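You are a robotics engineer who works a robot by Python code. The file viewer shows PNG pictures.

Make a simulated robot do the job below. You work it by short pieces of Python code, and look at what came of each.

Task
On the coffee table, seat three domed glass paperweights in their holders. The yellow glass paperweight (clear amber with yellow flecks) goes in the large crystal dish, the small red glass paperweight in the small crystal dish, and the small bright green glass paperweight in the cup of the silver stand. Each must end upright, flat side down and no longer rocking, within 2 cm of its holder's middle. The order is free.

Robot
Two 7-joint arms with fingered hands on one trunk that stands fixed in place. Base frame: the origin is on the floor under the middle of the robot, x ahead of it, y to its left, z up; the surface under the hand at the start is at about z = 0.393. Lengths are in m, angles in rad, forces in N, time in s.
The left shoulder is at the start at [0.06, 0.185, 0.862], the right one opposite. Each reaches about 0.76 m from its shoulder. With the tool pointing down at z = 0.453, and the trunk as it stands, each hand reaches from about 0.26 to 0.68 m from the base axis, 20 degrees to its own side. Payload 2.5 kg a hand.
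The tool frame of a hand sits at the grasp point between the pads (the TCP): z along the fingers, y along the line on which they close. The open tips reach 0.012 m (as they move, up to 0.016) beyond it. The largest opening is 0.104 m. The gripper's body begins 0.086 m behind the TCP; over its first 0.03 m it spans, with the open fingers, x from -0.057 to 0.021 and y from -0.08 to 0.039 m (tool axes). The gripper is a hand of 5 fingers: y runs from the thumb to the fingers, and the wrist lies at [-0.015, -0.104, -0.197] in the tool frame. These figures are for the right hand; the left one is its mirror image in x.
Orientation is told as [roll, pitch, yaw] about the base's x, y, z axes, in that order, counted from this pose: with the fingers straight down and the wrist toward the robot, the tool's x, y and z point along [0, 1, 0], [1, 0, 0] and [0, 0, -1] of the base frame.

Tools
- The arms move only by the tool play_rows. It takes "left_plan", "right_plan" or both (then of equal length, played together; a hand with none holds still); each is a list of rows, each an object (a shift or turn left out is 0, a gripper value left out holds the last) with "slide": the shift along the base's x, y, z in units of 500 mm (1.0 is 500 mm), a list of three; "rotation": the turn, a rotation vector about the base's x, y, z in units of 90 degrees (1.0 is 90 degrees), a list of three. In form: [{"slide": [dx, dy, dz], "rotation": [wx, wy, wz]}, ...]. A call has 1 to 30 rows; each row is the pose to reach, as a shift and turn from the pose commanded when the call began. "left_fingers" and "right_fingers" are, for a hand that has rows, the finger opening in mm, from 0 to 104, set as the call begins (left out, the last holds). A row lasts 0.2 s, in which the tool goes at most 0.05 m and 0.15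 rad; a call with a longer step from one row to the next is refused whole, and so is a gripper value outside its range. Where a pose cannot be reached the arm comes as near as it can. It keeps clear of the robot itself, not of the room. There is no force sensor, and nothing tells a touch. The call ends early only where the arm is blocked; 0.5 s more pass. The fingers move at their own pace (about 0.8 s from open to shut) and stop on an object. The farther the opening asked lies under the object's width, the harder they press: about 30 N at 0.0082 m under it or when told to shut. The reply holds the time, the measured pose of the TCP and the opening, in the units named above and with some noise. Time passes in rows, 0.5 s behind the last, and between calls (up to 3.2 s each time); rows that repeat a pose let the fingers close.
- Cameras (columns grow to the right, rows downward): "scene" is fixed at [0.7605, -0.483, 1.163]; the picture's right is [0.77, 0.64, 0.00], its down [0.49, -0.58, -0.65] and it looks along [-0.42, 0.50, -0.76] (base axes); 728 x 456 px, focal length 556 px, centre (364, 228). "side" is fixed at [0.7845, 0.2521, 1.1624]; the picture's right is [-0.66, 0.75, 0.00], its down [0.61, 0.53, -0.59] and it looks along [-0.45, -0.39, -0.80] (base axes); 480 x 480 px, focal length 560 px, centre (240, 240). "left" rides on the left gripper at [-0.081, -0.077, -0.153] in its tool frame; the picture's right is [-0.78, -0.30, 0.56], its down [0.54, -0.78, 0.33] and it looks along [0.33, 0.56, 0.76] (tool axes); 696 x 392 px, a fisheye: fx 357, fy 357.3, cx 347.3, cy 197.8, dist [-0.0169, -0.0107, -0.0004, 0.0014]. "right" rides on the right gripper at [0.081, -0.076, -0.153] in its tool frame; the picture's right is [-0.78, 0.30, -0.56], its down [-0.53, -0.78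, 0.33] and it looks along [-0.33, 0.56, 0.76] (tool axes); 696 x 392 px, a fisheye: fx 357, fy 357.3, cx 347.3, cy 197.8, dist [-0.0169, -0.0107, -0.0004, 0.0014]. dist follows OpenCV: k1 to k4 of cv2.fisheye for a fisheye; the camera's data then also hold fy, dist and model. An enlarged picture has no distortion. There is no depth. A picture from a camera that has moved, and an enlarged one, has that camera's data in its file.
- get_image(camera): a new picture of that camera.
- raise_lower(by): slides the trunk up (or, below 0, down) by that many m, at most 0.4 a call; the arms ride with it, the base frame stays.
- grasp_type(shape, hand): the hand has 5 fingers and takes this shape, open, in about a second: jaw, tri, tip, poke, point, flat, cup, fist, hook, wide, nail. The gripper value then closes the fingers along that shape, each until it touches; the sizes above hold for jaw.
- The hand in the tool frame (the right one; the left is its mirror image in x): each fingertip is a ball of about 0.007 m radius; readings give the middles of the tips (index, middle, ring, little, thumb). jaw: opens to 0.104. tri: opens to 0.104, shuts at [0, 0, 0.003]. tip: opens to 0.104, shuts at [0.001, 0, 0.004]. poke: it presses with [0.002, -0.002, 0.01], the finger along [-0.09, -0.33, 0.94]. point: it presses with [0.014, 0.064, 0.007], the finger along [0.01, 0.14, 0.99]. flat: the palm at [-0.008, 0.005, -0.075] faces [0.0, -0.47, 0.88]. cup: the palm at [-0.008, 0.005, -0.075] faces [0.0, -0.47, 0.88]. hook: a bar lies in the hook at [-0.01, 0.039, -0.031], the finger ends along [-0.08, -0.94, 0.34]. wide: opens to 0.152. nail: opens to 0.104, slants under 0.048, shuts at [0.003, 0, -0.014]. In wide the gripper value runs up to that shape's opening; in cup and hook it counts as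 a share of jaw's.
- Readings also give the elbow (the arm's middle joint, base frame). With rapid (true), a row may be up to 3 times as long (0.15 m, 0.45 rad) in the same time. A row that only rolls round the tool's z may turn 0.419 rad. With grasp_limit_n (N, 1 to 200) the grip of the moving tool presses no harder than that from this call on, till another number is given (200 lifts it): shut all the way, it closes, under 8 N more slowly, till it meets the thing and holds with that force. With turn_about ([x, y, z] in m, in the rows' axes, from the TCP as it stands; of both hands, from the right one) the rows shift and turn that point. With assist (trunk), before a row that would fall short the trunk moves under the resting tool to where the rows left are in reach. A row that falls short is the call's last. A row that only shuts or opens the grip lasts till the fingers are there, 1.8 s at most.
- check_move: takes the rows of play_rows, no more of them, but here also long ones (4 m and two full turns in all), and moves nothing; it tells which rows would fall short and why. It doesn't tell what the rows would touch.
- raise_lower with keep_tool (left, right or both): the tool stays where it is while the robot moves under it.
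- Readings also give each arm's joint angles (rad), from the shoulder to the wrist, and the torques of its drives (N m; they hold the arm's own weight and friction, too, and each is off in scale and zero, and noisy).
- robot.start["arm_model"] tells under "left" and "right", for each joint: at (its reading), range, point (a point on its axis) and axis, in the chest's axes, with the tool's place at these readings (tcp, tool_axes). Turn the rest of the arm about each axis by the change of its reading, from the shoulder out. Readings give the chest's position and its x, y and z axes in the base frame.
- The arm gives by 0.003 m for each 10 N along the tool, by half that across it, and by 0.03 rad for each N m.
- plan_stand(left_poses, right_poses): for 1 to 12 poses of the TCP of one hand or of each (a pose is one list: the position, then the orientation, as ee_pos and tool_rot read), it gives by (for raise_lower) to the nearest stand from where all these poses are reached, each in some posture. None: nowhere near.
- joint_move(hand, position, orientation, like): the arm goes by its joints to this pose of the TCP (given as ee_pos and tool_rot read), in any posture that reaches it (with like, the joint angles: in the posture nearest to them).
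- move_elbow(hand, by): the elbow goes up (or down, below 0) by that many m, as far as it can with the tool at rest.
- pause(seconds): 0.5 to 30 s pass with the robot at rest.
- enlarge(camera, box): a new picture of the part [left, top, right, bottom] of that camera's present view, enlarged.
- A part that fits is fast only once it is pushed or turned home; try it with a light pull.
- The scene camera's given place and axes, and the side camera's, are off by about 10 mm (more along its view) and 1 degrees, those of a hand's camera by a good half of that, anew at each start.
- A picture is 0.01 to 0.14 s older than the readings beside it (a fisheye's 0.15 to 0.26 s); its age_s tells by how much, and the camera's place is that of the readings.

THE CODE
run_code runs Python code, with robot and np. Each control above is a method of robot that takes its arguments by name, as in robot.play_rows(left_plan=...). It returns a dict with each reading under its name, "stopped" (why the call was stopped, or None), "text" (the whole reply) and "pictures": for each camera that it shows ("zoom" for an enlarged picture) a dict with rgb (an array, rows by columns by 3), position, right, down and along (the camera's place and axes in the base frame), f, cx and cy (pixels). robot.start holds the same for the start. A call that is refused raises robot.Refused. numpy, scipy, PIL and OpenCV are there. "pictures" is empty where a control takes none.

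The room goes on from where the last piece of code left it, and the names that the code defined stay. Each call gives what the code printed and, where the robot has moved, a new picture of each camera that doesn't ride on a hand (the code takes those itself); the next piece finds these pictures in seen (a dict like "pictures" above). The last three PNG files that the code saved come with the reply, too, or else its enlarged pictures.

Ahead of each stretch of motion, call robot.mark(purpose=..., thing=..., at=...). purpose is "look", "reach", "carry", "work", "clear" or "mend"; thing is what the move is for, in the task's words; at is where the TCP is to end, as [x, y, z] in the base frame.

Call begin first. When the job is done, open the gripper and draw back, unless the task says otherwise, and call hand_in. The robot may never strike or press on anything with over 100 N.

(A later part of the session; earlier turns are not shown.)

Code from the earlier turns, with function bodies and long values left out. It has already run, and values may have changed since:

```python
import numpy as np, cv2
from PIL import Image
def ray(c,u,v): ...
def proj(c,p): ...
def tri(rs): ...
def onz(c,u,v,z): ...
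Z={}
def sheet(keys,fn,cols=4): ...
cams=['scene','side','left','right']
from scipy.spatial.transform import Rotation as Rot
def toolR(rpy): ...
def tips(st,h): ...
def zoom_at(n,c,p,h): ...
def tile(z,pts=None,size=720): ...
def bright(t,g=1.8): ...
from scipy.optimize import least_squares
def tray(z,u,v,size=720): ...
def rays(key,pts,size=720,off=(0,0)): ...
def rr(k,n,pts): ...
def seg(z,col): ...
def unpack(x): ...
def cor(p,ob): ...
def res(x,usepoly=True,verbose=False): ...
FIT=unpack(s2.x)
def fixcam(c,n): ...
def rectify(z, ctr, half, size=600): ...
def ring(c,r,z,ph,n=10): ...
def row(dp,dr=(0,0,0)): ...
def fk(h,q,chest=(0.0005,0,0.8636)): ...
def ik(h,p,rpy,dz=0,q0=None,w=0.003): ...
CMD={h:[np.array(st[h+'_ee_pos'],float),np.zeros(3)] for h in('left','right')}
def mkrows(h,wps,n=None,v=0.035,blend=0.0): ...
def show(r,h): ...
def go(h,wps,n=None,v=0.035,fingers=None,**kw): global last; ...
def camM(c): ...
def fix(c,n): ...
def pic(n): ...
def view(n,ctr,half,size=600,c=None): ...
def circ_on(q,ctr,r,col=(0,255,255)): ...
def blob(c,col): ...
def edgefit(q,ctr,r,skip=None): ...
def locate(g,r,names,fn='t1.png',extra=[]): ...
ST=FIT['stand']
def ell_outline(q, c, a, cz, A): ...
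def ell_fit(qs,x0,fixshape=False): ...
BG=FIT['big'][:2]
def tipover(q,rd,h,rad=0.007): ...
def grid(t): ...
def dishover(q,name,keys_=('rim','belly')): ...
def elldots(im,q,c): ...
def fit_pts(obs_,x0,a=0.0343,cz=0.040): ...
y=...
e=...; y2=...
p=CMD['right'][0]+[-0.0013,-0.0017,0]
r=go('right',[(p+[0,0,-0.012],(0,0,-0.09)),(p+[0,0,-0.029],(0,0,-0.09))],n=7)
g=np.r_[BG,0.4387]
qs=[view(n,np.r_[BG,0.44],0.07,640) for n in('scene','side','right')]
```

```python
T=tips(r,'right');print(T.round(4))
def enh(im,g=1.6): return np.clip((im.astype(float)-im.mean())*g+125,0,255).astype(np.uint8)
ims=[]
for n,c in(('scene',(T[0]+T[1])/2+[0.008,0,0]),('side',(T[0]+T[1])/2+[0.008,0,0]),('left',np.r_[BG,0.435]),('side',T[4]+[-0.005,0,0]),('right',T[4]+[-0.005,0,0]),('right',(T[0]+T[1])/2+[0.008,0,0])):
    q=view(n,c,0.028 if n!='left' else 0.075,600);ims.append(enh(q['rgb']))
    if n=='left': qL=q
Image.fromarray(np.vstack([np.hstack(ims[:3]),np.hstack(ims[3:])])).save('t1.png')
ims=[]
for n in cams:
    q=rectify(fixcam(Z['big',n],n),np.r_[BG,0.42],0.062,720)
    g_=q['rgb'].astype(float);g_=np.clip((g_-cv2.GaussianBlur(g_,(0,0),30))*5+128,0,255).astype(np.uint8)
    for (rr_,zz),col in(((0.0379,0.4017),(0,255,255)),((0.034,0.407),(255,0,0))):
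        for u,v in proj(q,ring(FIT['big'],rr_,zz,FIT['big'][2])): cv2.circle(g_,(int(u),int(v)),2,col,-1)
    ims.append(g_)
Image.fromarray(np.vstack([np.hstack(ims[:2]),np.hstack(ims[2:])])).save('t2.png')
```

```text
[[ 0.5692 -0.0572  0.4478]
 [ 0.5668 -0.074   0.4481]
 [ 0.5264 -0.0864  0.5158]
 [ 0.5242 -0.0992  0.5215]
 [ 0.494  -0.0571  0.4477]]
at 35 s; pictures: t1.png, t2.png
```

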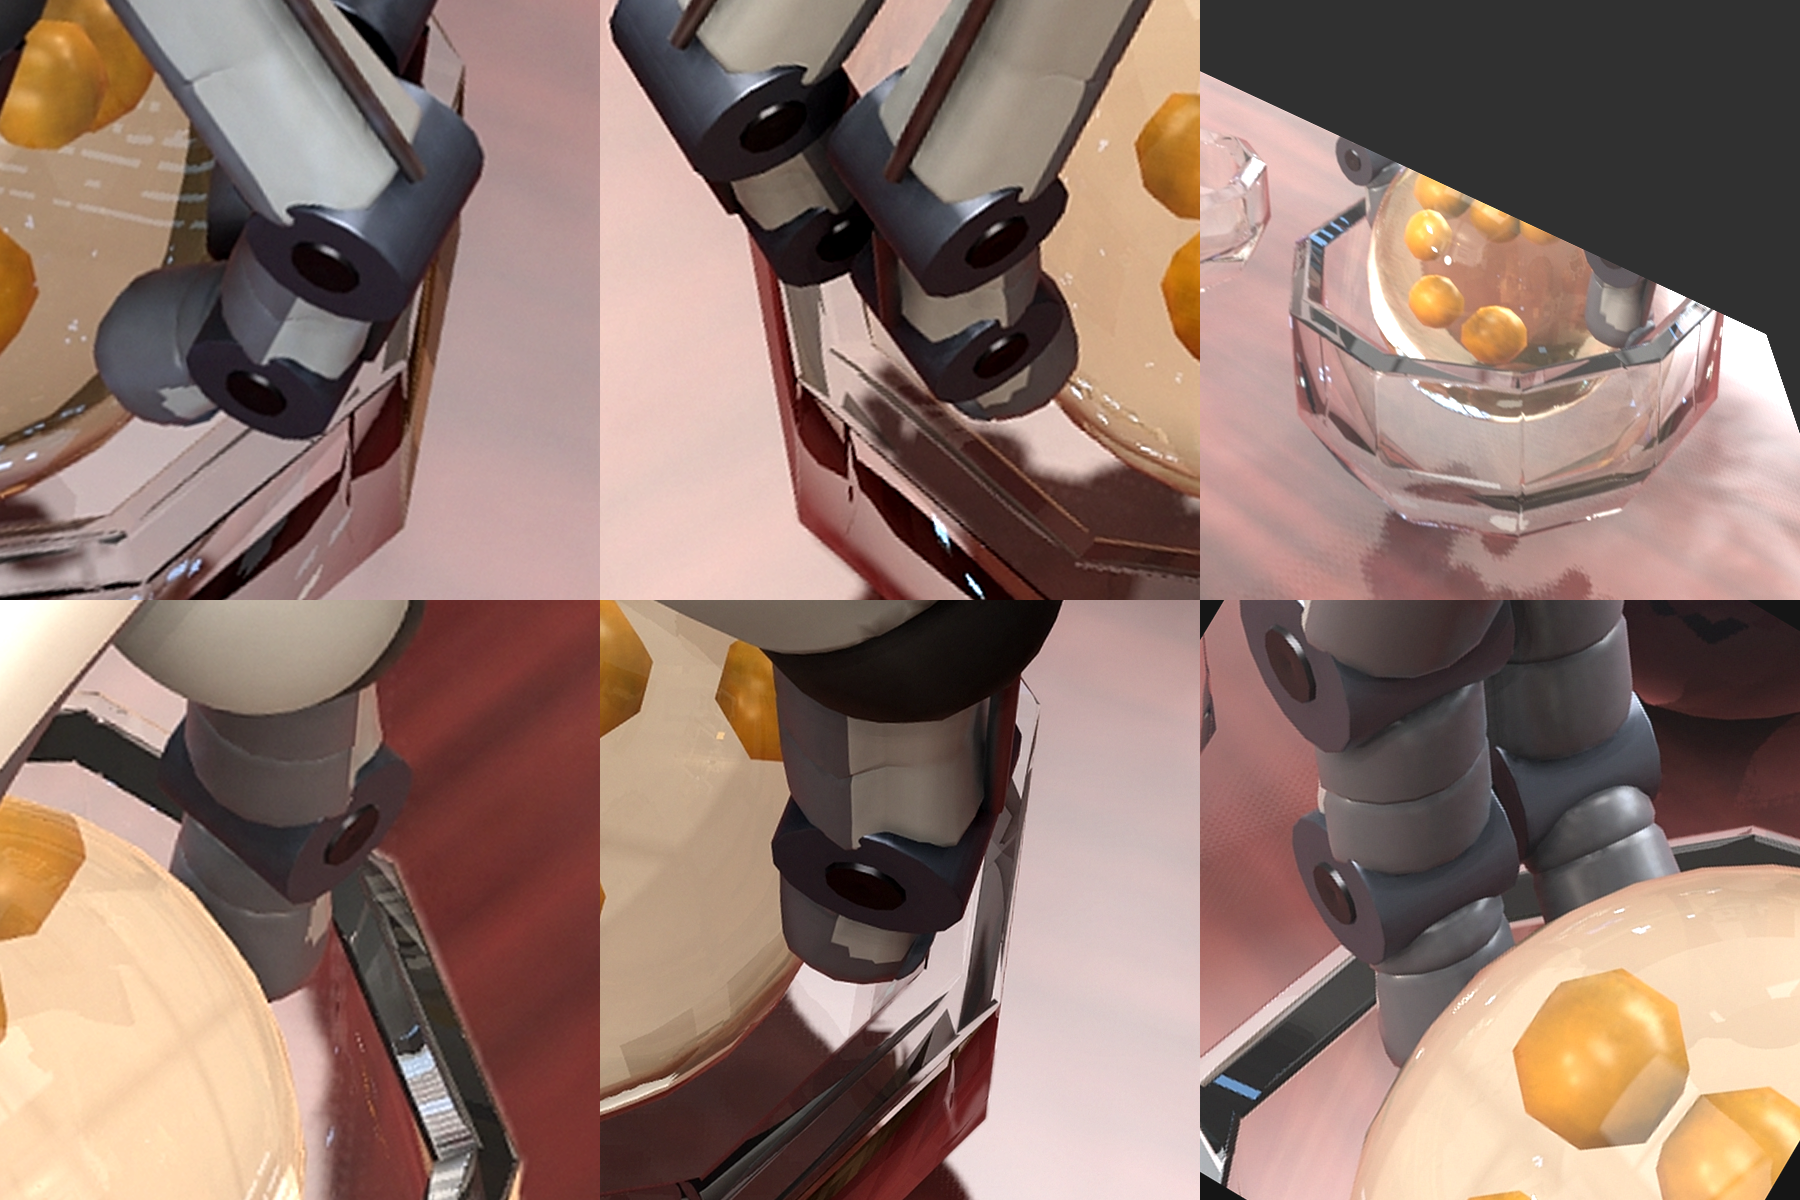

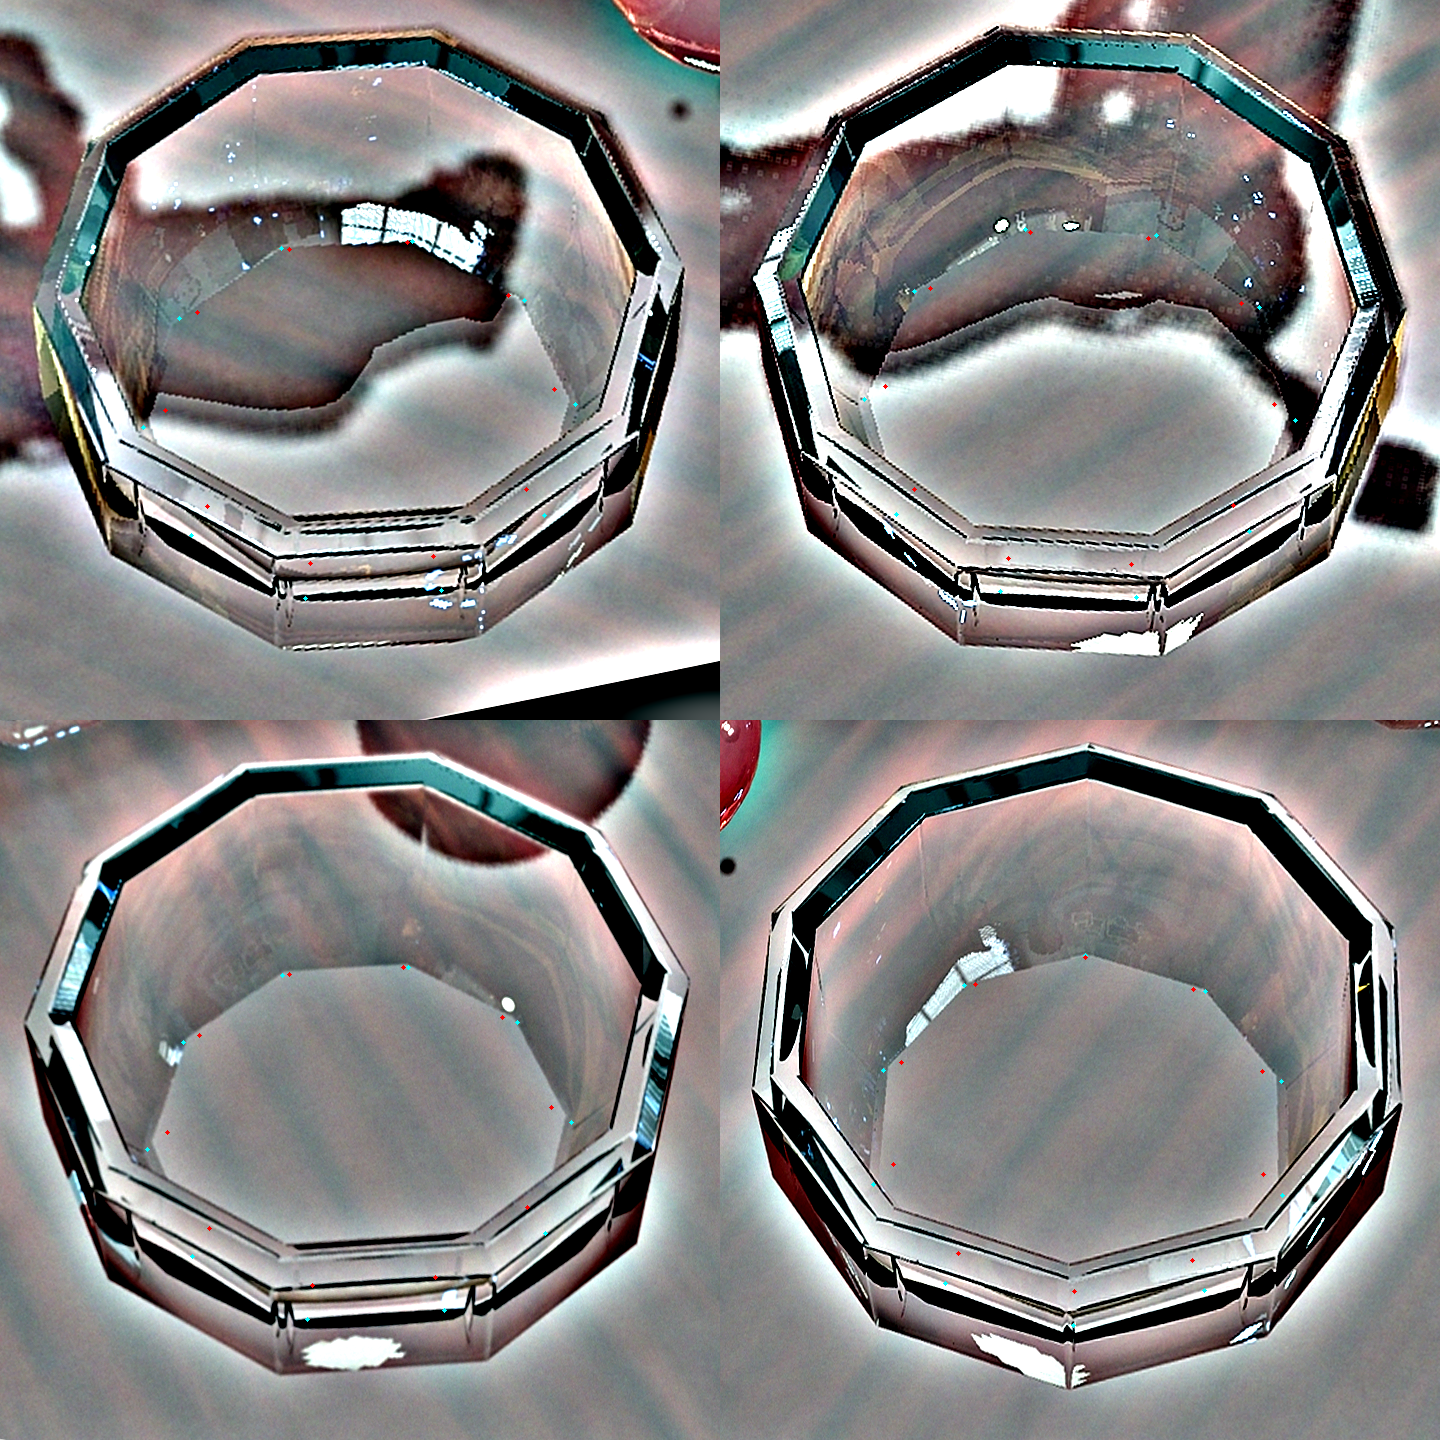

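```python
qs0=qs
r=go('right',[(CMD['right'][0]+[0,0,0.003],(0,0,-0.09))],n=3,grasp_limit_n=2)
qs=[view(n,np.r_[BG,0.44],0.07,640) for n in('scene','side','right')]
Image.fromarray(np.hstack([elldots(dishover(q,'big'),q,g) for q in qs])).save('t2.png')
```

```text
t 35.7 stopped None | right pos [0.5327, -0.0611, 0.4507] rot [0.001, -0.003, -0.088] w 0.0606 cmd [ 0.5314 -0.0624  0.448 ]
 tips [[0.0088, 0.0372, 0.0043], [-0.0095, 0.0361, 0.0043], [-0.0247, -0.0064, -0.0616], [-0.036, -0.0075, -0.0659], [0.0021, -0.039, 0.0029]]
 q [0.763, 0.246, -0.744, 1.623, 0.222, -1.576, 0.803] tau [8.02, 0.13, 2.61, 1.58, -0.29, -0.18, -0.09] elbow [0.2548, -0.2365, 0.548] chest [-0.0005, 0.0001, 0.7333]
at 36 s; pictures: scene, side, t2.png
```

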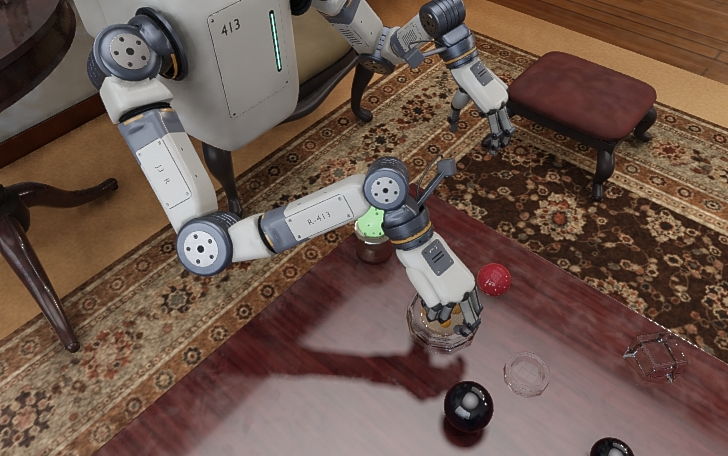

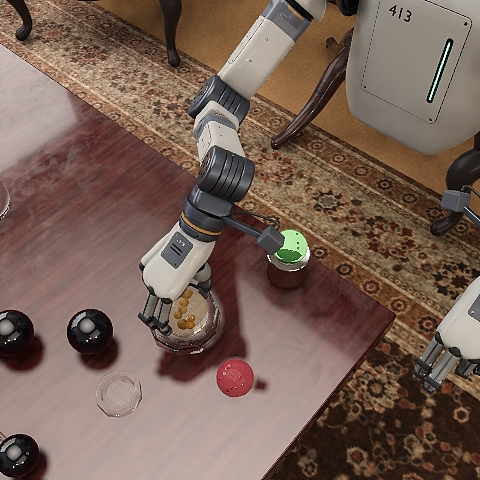

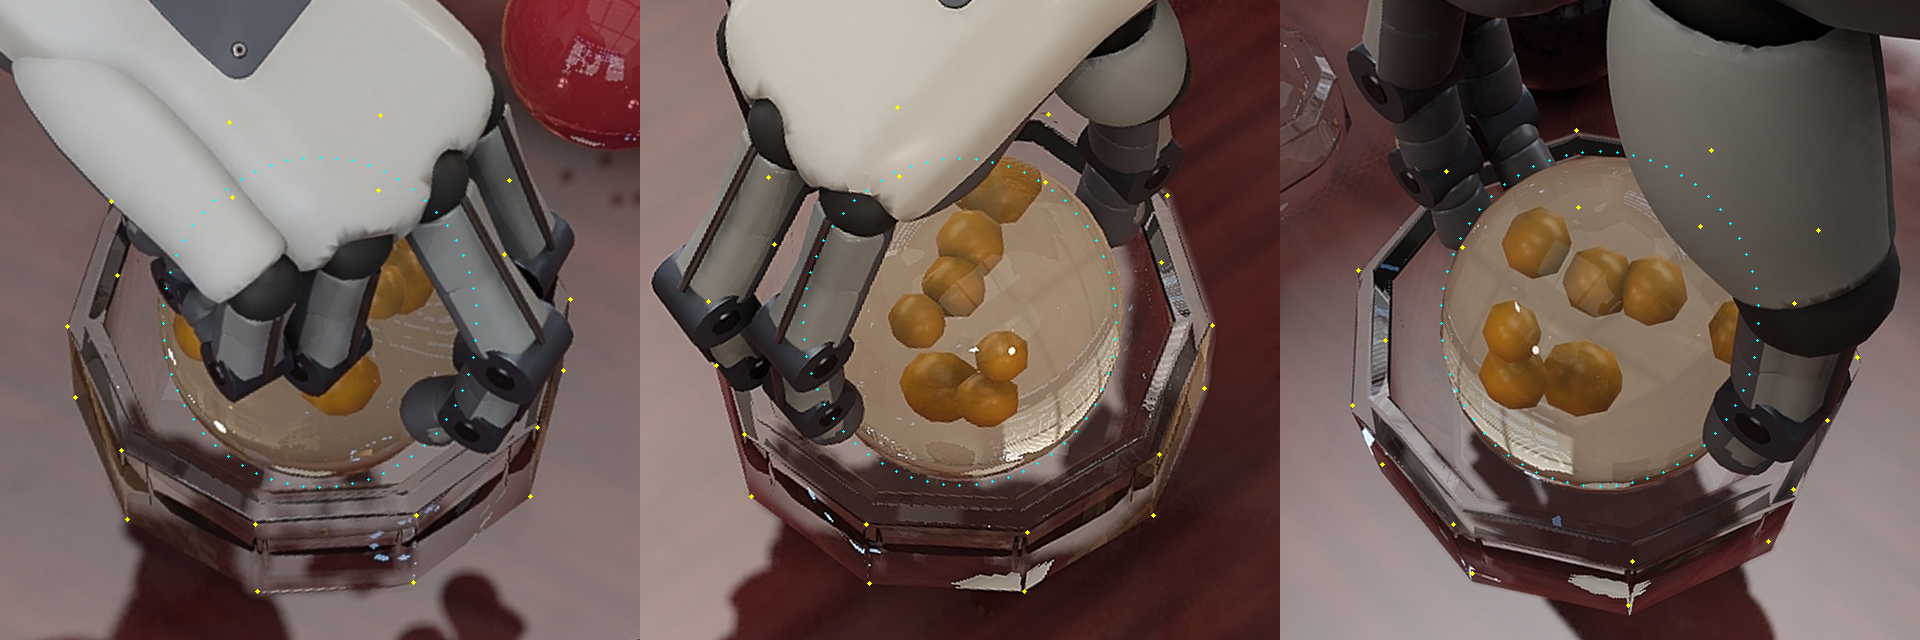

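```python
robot.mark(purpose='clear',thing='yellow glass paperweight',at=[0.532,-0.061,0.51])
zs=[0.003,0.005,0.010,0.022,0.040,0.055,0.062]
r=robot.play_rows(right_plan=[row((0.0005,0.001,z)) for z in zs],right_fingers=76,grasp_limit_n=12)
CMD['right'][0]=CMD['right'][0]+[0.0005,0.001,zs[-1]];show(r,'right')
qs=[view(n,np.r_[BG,0.44],0.07,640) for n in('scene','side','right')]
Image.fromarray(np.hstack([elldots(dishover(q,'big'),q,g) for q in qs])).save('t2.png')
Rd,qR=locate(FIT['red'][:3],0.0266,['scene','side','left'])
```

```text
t 37.5 stopped None | right pos [0.5328, -0.063, 0.5097] rot [0.003, 0.0, -0.087] w 0.0779 cmd [ 0.5319 -0.0614  0.51  ]
 tips [[0.0078, 0.0453, 0.0035], [-0.0091, 0.0448, 0.0043], [-0.0242, -0.0065, -0.0561], [-0.0355, -0.0082, -0.062], [-0.0001, -0.0456, 0.0021]]
 q [0.88, 0.237, -0.71, 1.67, 0.295, -1.726, 0.784] tau [10.18, -0.78, 2.68, 1.97, -0.55, 0.46, 0.0] elbow [0.2754, -0.2352, 0.575] chest [-0.0004, 0.0001, 0.7337]
centre [0.5515 0.0545 0.4185] [0.0004, 0.0006, 0.0009] radii [np.float64(0.0263), np.float64(0.0267), np.float64(0.0266)] inliers [0.55, 0.9, 0.53]
at 37 s; pictures: scene, side, t2.png, t1.png
```

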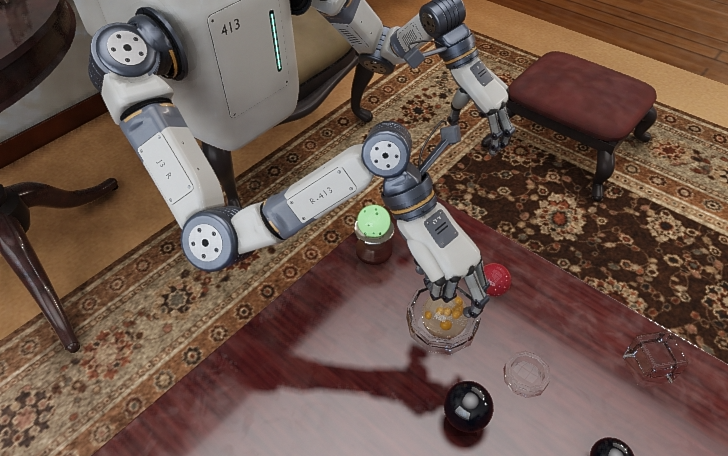

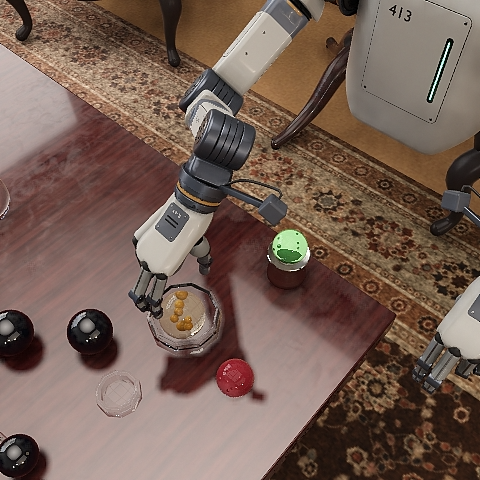

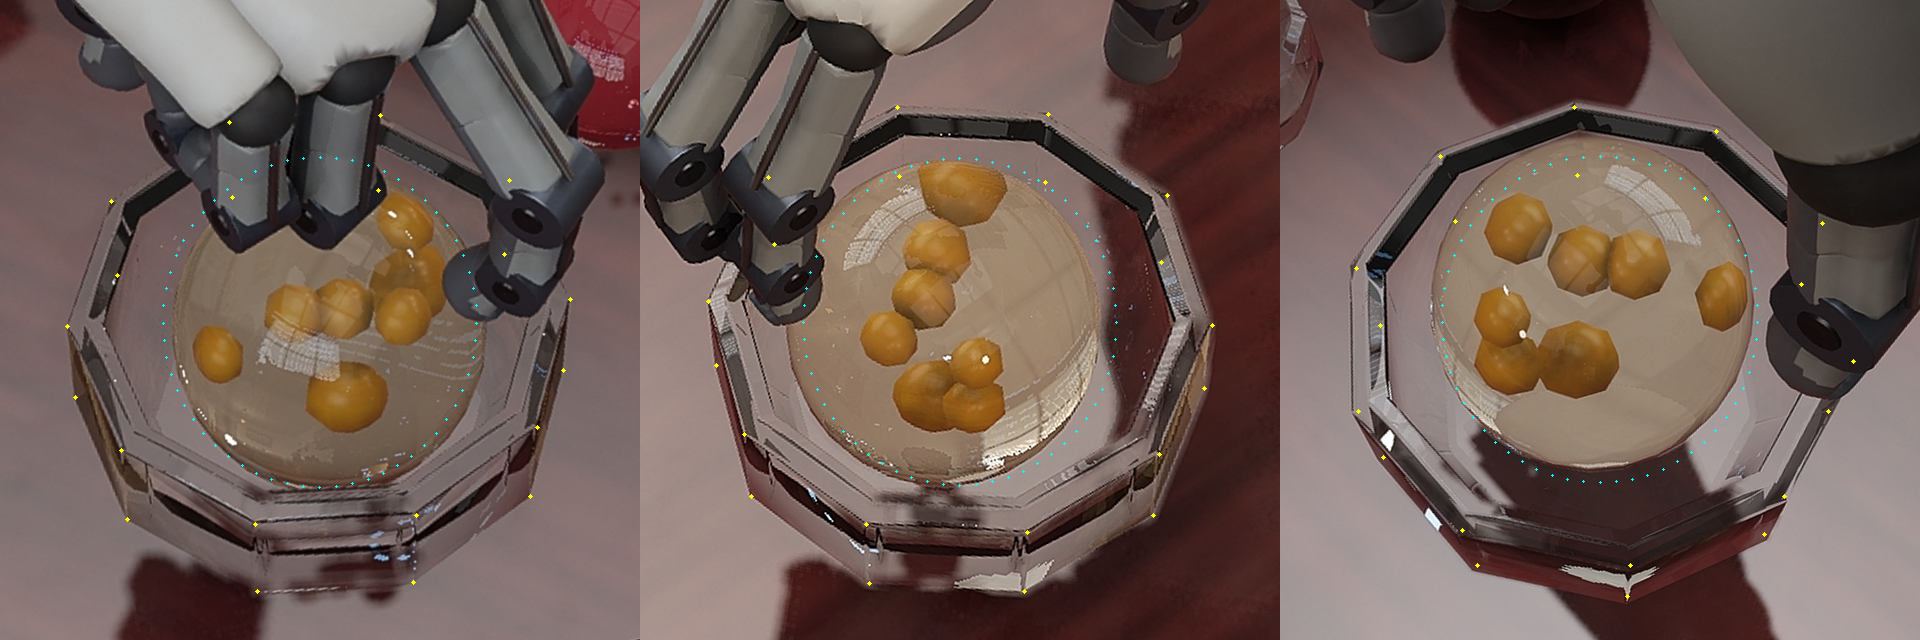

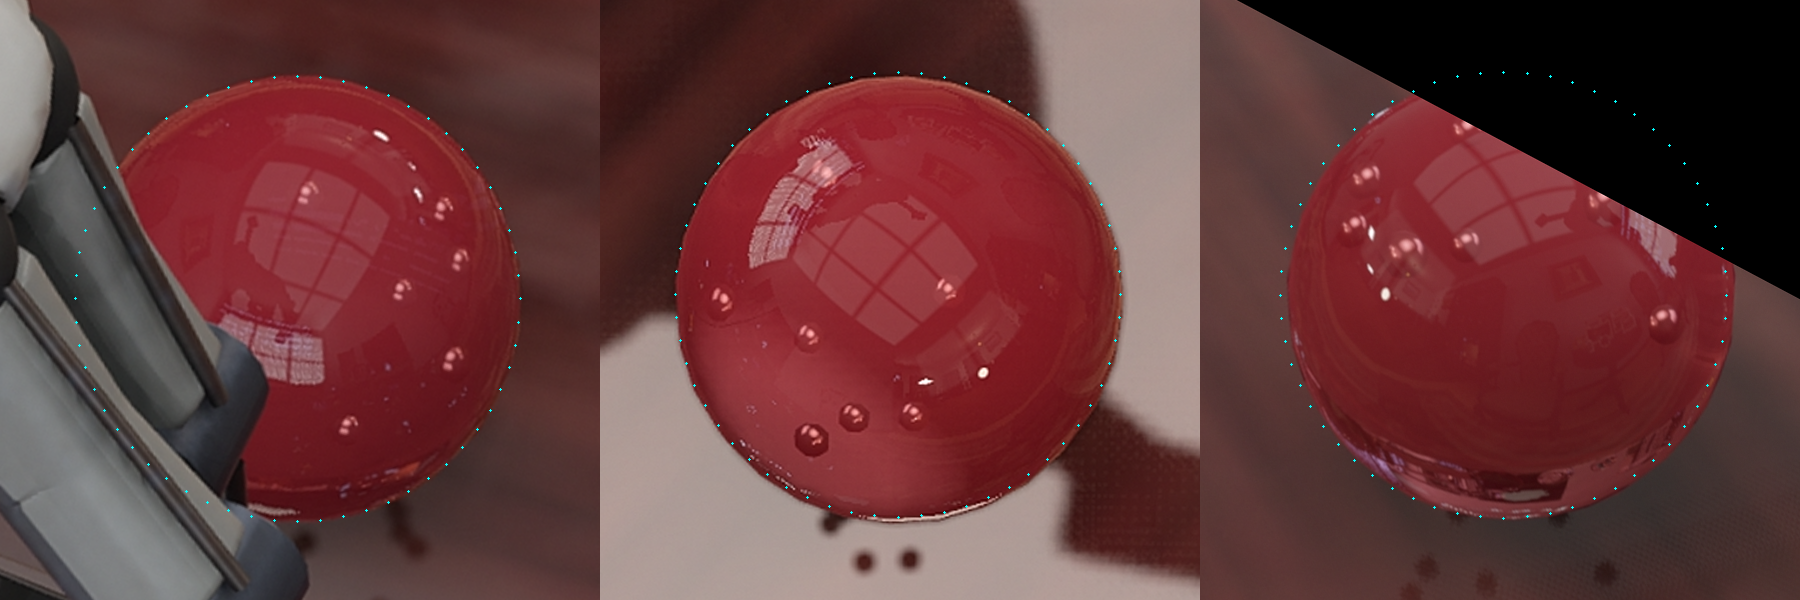

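```python
SM=FIT['small'][:2]
def chk(h,wps):
    Rs=Rot.from_euler('xyz',CMD[h][1])
    return robot.check_move(**{h+'_plan':[row(np.array(p)-CMD[h][0],(Rot.from_euler('xyz',a)*Rs.inv()).as_rotvec()) for p,a in wps]})['text'].split('\n')[0]
qn=r['right_joint angles']
for rpy in([0,-0.04,0.15],[0,-0.08,0.15],[0,-0.1,0.15],[0,-0.12,0.15],[0,-0.14,0.15],[-0.15,-0.06,0.45],[-0.2,-0.06,0.6],[-0.25,-0.05,0.7],[-0.3,-0.03,0.8]):
    q,e,pts=ik('right',np.array([SM[0],SM[1],0.438]),rpy,-0.13,qn)
    q2,e2,p2=ik('right',np.array([Rd[0],Rd[1],0.423]),rpy,-0.13,qn)
    a,b=p2[3],p2[5];gc=np.r_[ST,0.468];t=np.clip((gc-a)@(b-a)/((b-a)@(b-a)),0,1)
    print(rpy,'wd %.3f q4 %.2f'%(np.linalg.norm(pts[5]-pts[1]),q[3]),'forearm-green %.3f'%np.linalg.norm(a+t*(b-a)-gc),p2[3].round(2),
      chk('right',[((Rd[0],Rd[1],0.48),rpy),((Rd[0],Rd[1],0.423),rpy),((Rd[0],Rd[1],0.47),rpy),((SM[0],SM[1],0.47),rpy),((SM[0],SM[1],0.436),rpy),((SM[0],SM[1],0.49),rpy)])[:150])
```

```text
[0, -0.04, 0.15] wd 0.524 q4 0.50 forearm-green 0.137 [ 0.27 -0.17  0.56] every row is in reach
[0, -0.08, 0.15] wd 0.517 q4 0.62 forearm-green 0.133 [ 0.27 -0.17  0.56] every row is in reach
[0, -0.1, 0.15] wd 0.514 q4 0.66 forearm-green 0.131 [ 0.27 -0.17  0.56] every row is in reach
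[0, -0.12, 0.15] wd 0.511 q4 0.71 forearm-green 0.129 [ 0.26 -0.18  0.56] every row is in reach
[0, -0.14, 0.15] wd 0.508 q4 0.75 forearm-green 0.127 [ 0.26 -0.18  0.55] every row is in reach
[-0.15, -0.06, 0.45] wd 0.521 q4 0.55 forearm-green 0.141 [ 0.28 -0.18  0.57] every row is in reach
[-0.2, -0.06, 0.6] wd 0.521 q4 0.55 forearm-green 0.144 [ 0.28 -0.19  0.57] every row is in reach
[-0.25, -0.05, 0.7] wd 0.521 q4 0.55 forearm-green 0.145 [ 0.28 -0.19  0.57] every row is in reach
[-0.3, -0.03, 0.8] wd 0.522 q4 0.54 forearm-green 0.147 [ 0.28 -0.19  0.57] every row is in reach
at 37 s; pictures: scene, side
```

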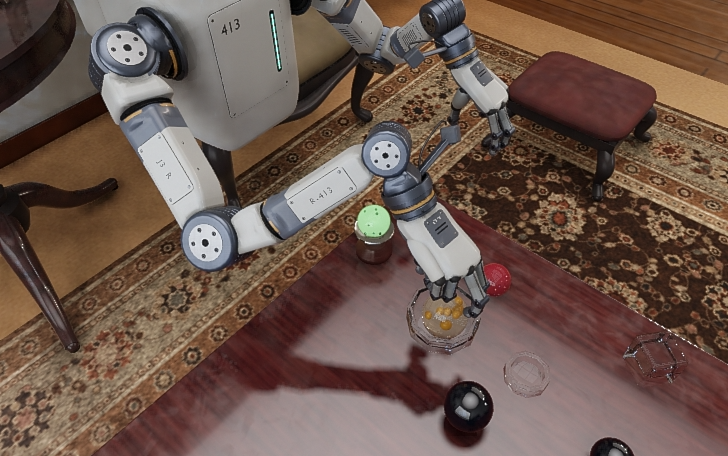

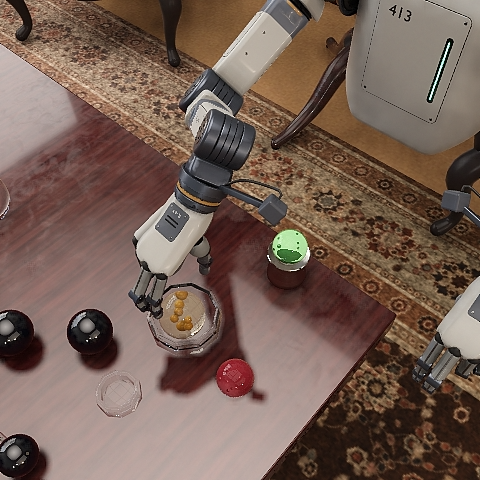

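```python
AR=(0,-0.06,0.15);RR=toolR(AR)
Rd=np.array([0.5516,0.0549,0.418])
tcpR=Rd-RR@np.array([0,-0.0005,0.006]);print(tcpR.round(4))
robot.mark(purpose='reach',thing='small red glass paperweight',at=[round(float(x),3) for x in tcpR])
r=go('right',[((0.544,0.015,0.506),(0,-0.04,0.07)),(tcpR+[-0.001,-0.001,0.048],AR)],n=7,fingers=72)
R1,qR1=locate(Rd,0.0266,['scene','side'])
if np.linalg.norm(R1-Rd)<0.004:
    r=go('right',[(tcpR,AR)],n=5)
    qR2=[view(n,Rd,0.04,600) for n in('scene','side','right')]
    Image.fromarray(np.hstack([circ_on(q,Rd,0.0266) for q in qR2])).save('t2.png')
```

```text
[0.5517 0.0549 0.424 ]
t 39.2 stopped None | right pos [0.5505, 0.0554, 0.472] rot [0.0, -0.055, 0.15] w 0.0731 cmd [0.5507 0.0539 0.472 ]
 tips [[0.0085, 0.043, 0.0037], [-0.0093, 0.0439, 0.004], [-0.0242, -0.0065, -0.0561], [-0.0355, -0.0082, -0.062], [-0.0001, -0.0432, 0.0033]]
 q [0.972, 0.037, -0.955, 1.36, 0.305, -1.417, 0.792] tau [9.63, -1.36, 2.96, 2.65, -0.66, 0.66, 0.04] elbow [0.2919, -0.1781, 0.5878] chest [-0.0004, 0.0001, 0.7338]
centre [0.5514 0.0551 0.4179] [0.0002, 0.0002] radii [np.float64(0.0266), np.float64(0.027)] inliers [0.68, 0.55]
t 40.6 stopped None | right pos [0.5528, 0.0554, 0.4251] rot [0.001, -0.057, 0.15] w 0.0731 cmd [0.5517 0.0549 0.424 ]
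 tips [[0.0085, 0.043, 0.0037], [-0.0093, 0.0439, 0.004], [-0.0242, -0.0065, -0.0561], [-0.0355, -0.0082, -0.062], [-0.0001, -0.0432, 0.0033]]
 q [0.913, 0.044, -1.011, 1.283, 0.269, -1.288, 0.827] tau [9.66, -1.86, 2.97, 2.53, -0.59, 0.59, 0.03] elbow [0.2823, -0.1802, 0.5723] chest [-0.0004, 0.0001, 0.7336]
at 41 s; pictures: scene, side, t1.png, t2.png
```

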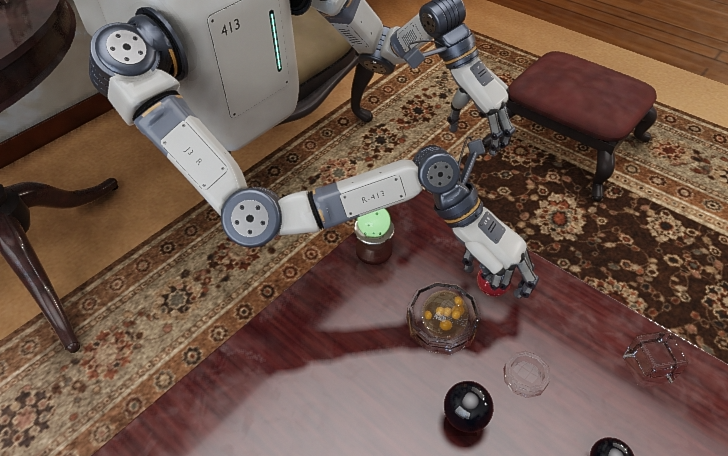

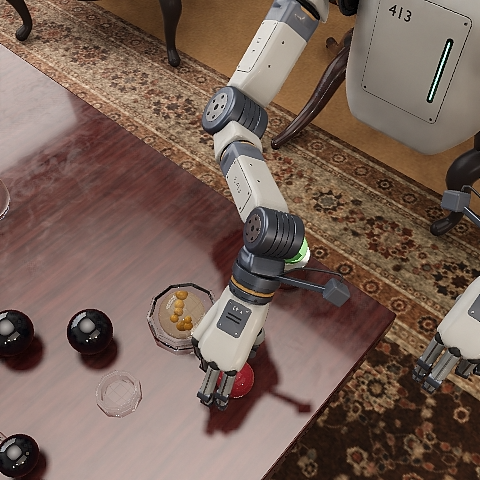

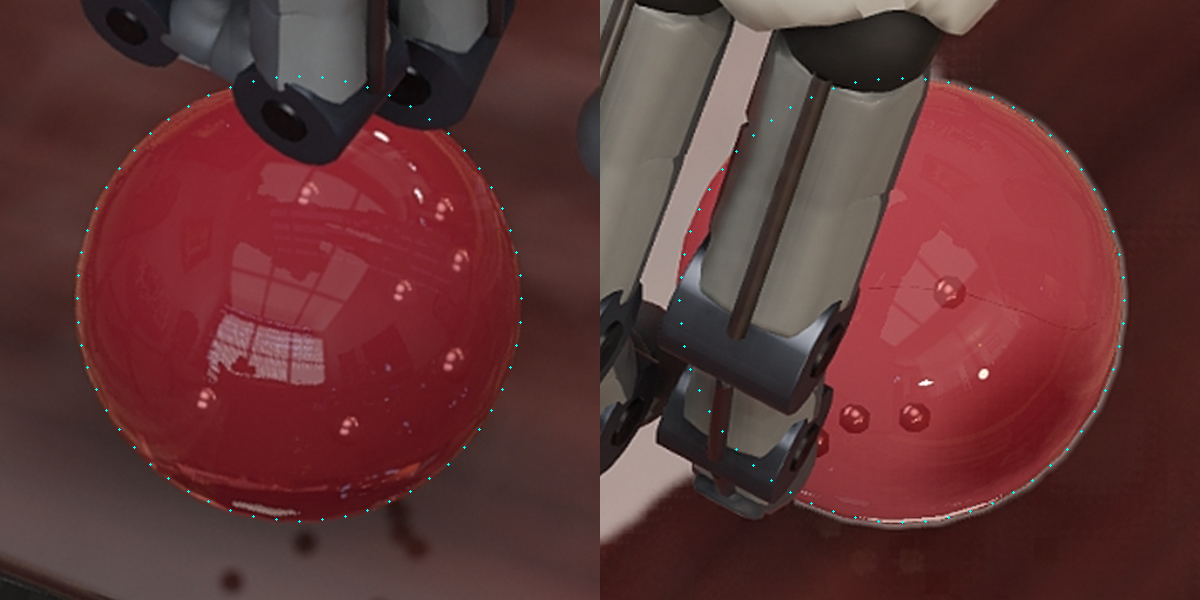

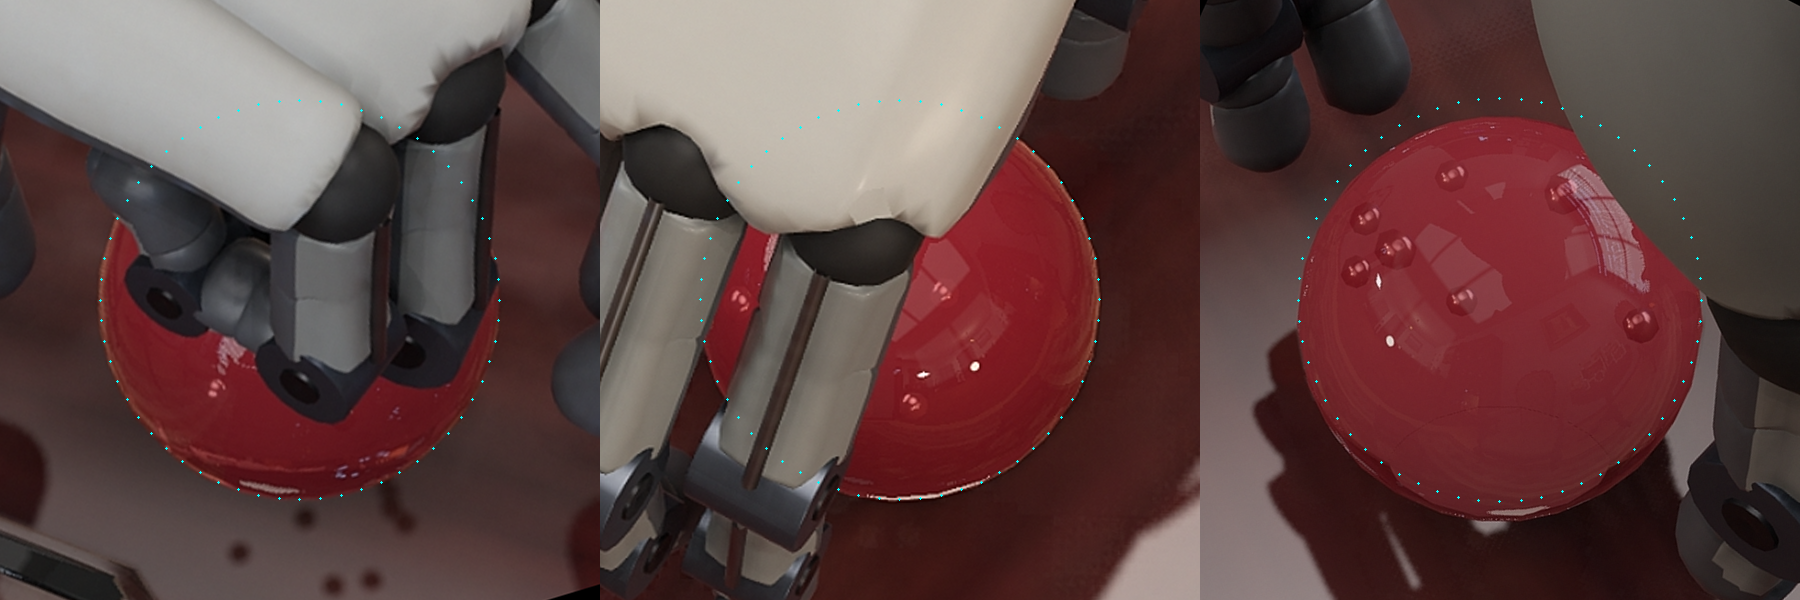

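```python
rows=[row((-0.0006,0,-0.0008))]*5
r=robot.play_rows(right_plan=rows,right_fingers=0,grasp_limit_n=15);CMD['right'][0]=CMD['right'][0]+[-0.0006,0,-0.0008];show(r,'right')
qa=[view(n,Rd,0.04,600) for n in('scene','side','right')]
robot.mark(purpose='carry',thing='small red glass paperweight',at=[0.673,-0.054,0.44])
r=go('right',[(CMD['right'][0]+[0,0,0.016],AR)],n=3)
g=Rd+[0,0,0.016]
qb=[view(n,g,0.04,600) for n in('scene','side','right')]
Image.fromarray(np.vstack([np.hstack([circ_on(q,Rd,0.0266) for q in qa]),np.hstack([circ_on(q,g,0.0266) for q in qb])])).save('t1.png')
```

```text
t 42.1 stopped None | right pos [0.553, 0.0544, 0.4251] rot [0.001, -0.057, 0.15] w 0.0469 cmd [0.5511 0.0549 0.4232]
 tips [[0.0087, 0.0293, 0.0043], [-0.0087, 0.0286, 0.0033], [-0.0242, -0.0065, -0.0561], [-0.0365, -0.0085, -0.063], [-0.0003, -0.0334, 0.0036]]
 q [0.911, 0.044, -1.012, 1.283, 0.267, -1.285, 0.827] tau [9.83, -1.75, 2.74, 2.65, -0.59, 0.63, 0.05] elbow [0.28, -0.178, 0.5755] chest [-0.0004, 0.0001, 0.7336]
t 43.1 stopped None | right pos [0.5502, 0.0547, 0.4406] rot [0.001, -0.057, 0.15] w 0.0432 cmd [0.5511 0.0549 0.4392]
 tips [[0.0096, 0.0277, 0.0042], [-0.0081, 0.0273, 0.0043], [-0.0244, -0.0059, -0.0645], [-0.0362, -0.0062, -0.0688], [-0.0003, -0.0317, 0.0029]]
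 q [0.93, 0.045, -0.997, 1.316, 0.281, -1.332, 0.82] tau [11.33, -1.83, 3.48, 3.0, -0.68, 0.68, 0.02] elbow [0.2822, -0.1816, 0.5805] chest [-0.0003, 0.0001, 0.7336]
at 43 s; pictures: scene, side, t1.png
```

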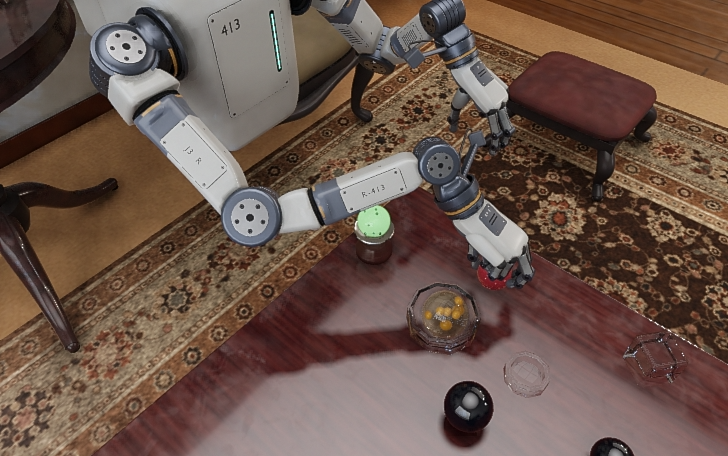

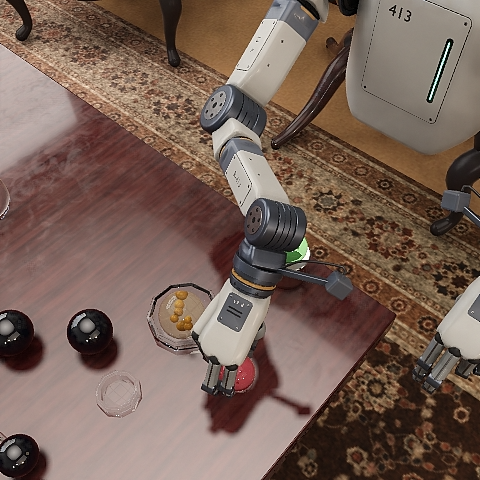

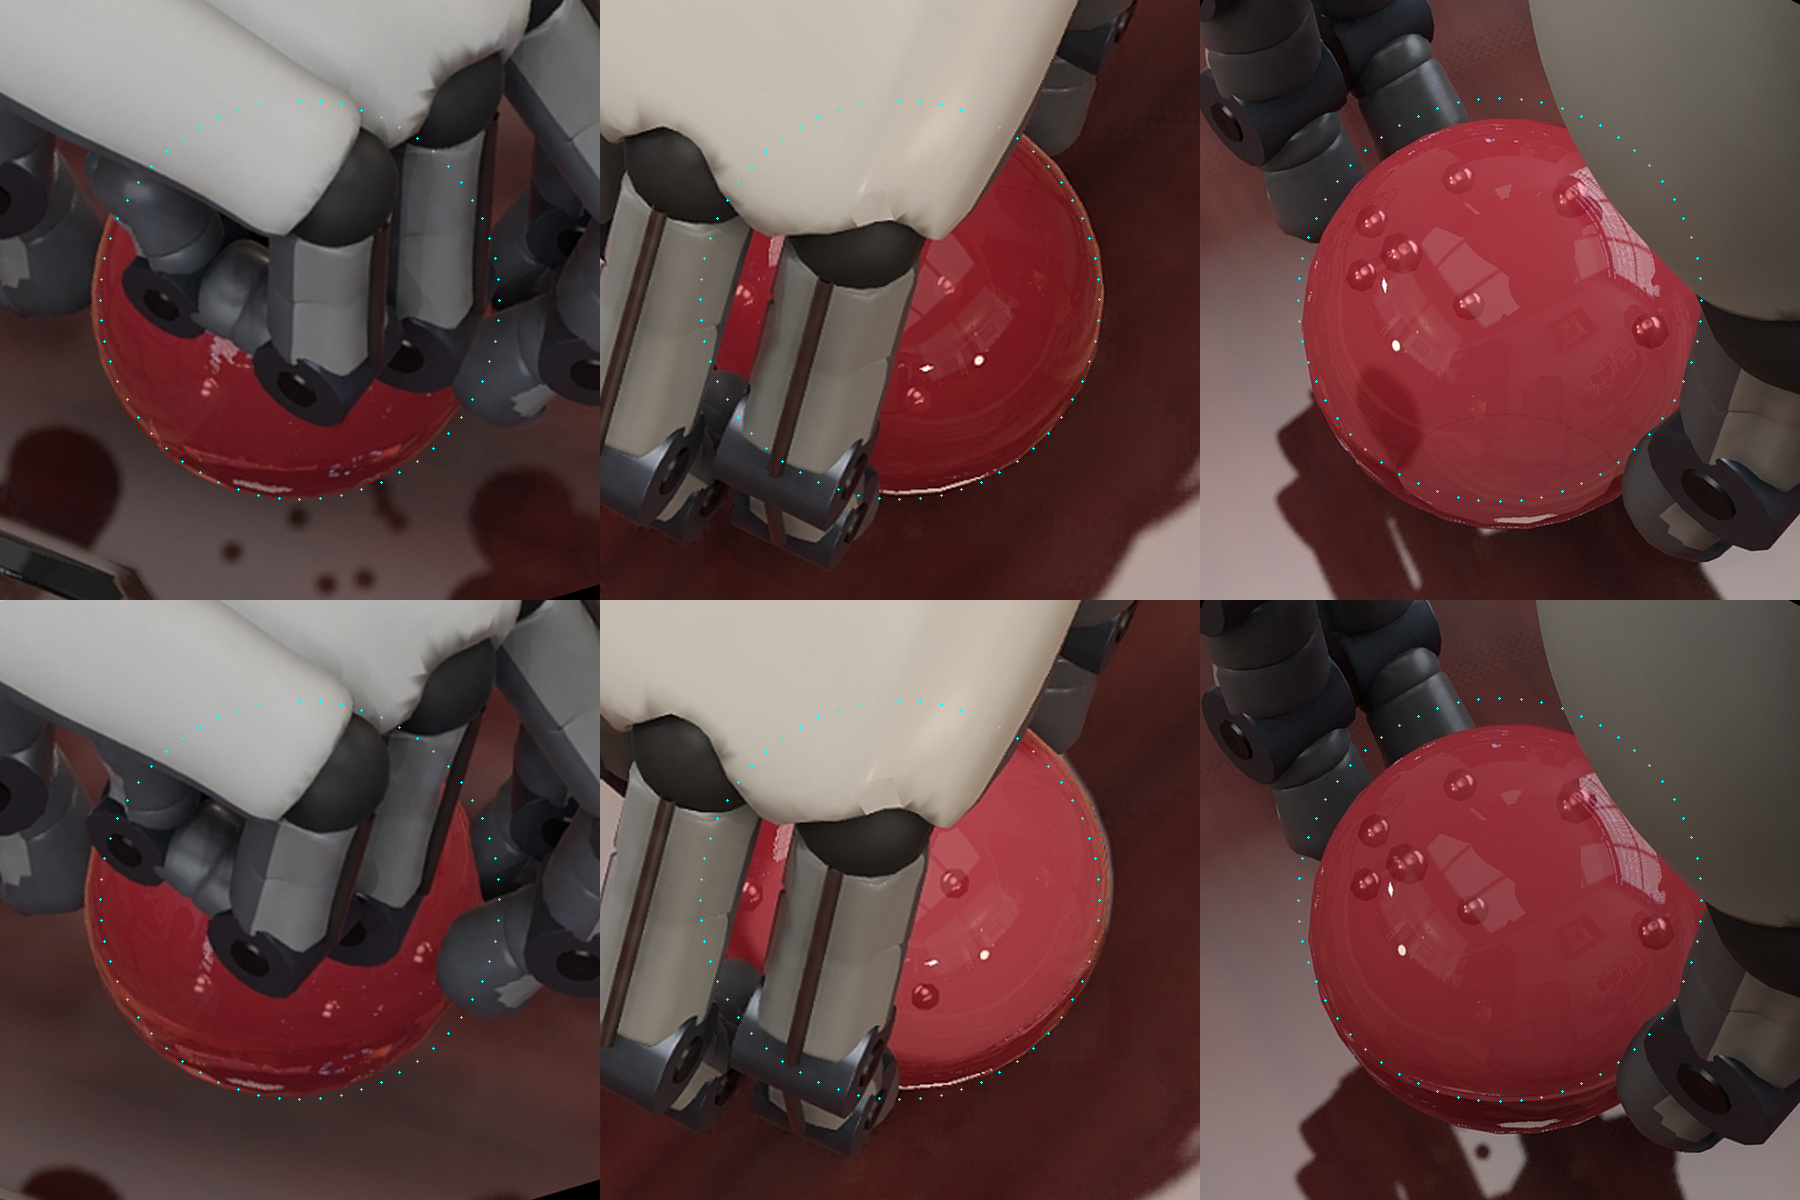

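```python
tp=np.array([SM[0]+0.0015,SM[1]+0.0002,0.461])
r=go('right',[((0.568,0.050,0.465),AR),((0.63,0.005,0.482),AR),((0.668,-0.045,0.477),AR),(tp,AR)],n=11)
g=np.r_[SM,0.4545]
qs=[view(n,np.r_[SM,0.438],0.05,640) for n in('scene','side','right')]
def circ_dots(im,q,c,rad):
    q=dict(q);q['rgb']=im;return circ_on(q,np.array(c),rad)
Image.fromarray(np.hstack([circ_dots(dishover(q,'small'),q,g,0.0266) for q in qs])).save('t2.png')
```

```text
t 45.7 stopped None | right pos [0.6763, -0.0521, 0.4632] rot [0.004, -0.058, 0.152] w 0.0432 cmd [ 0.6749 -0.0536  0.461 ]
 tips [[0.0096, 0.0277, 0.0042], [-0.0078, 0.0267, 0.0029], [-0.0241, -0.0045, -0.0654], [-0.0369, -0.0059, -0.0709], [0.0015, -0.0315, 0.0027]]
 q [1.211, 0.012, -0.803, 0.592, 0.55, -0.96, 0.307] tau [13.12, 0.12, 1.73, 3.18, -0.3, 1.03, 0.04] elbow [0.3181, -0.1752, 0.6511] chest [-0.0003, 0.0001, 0.7336]
at 46 s; pictures: scene, side, t2.png
```

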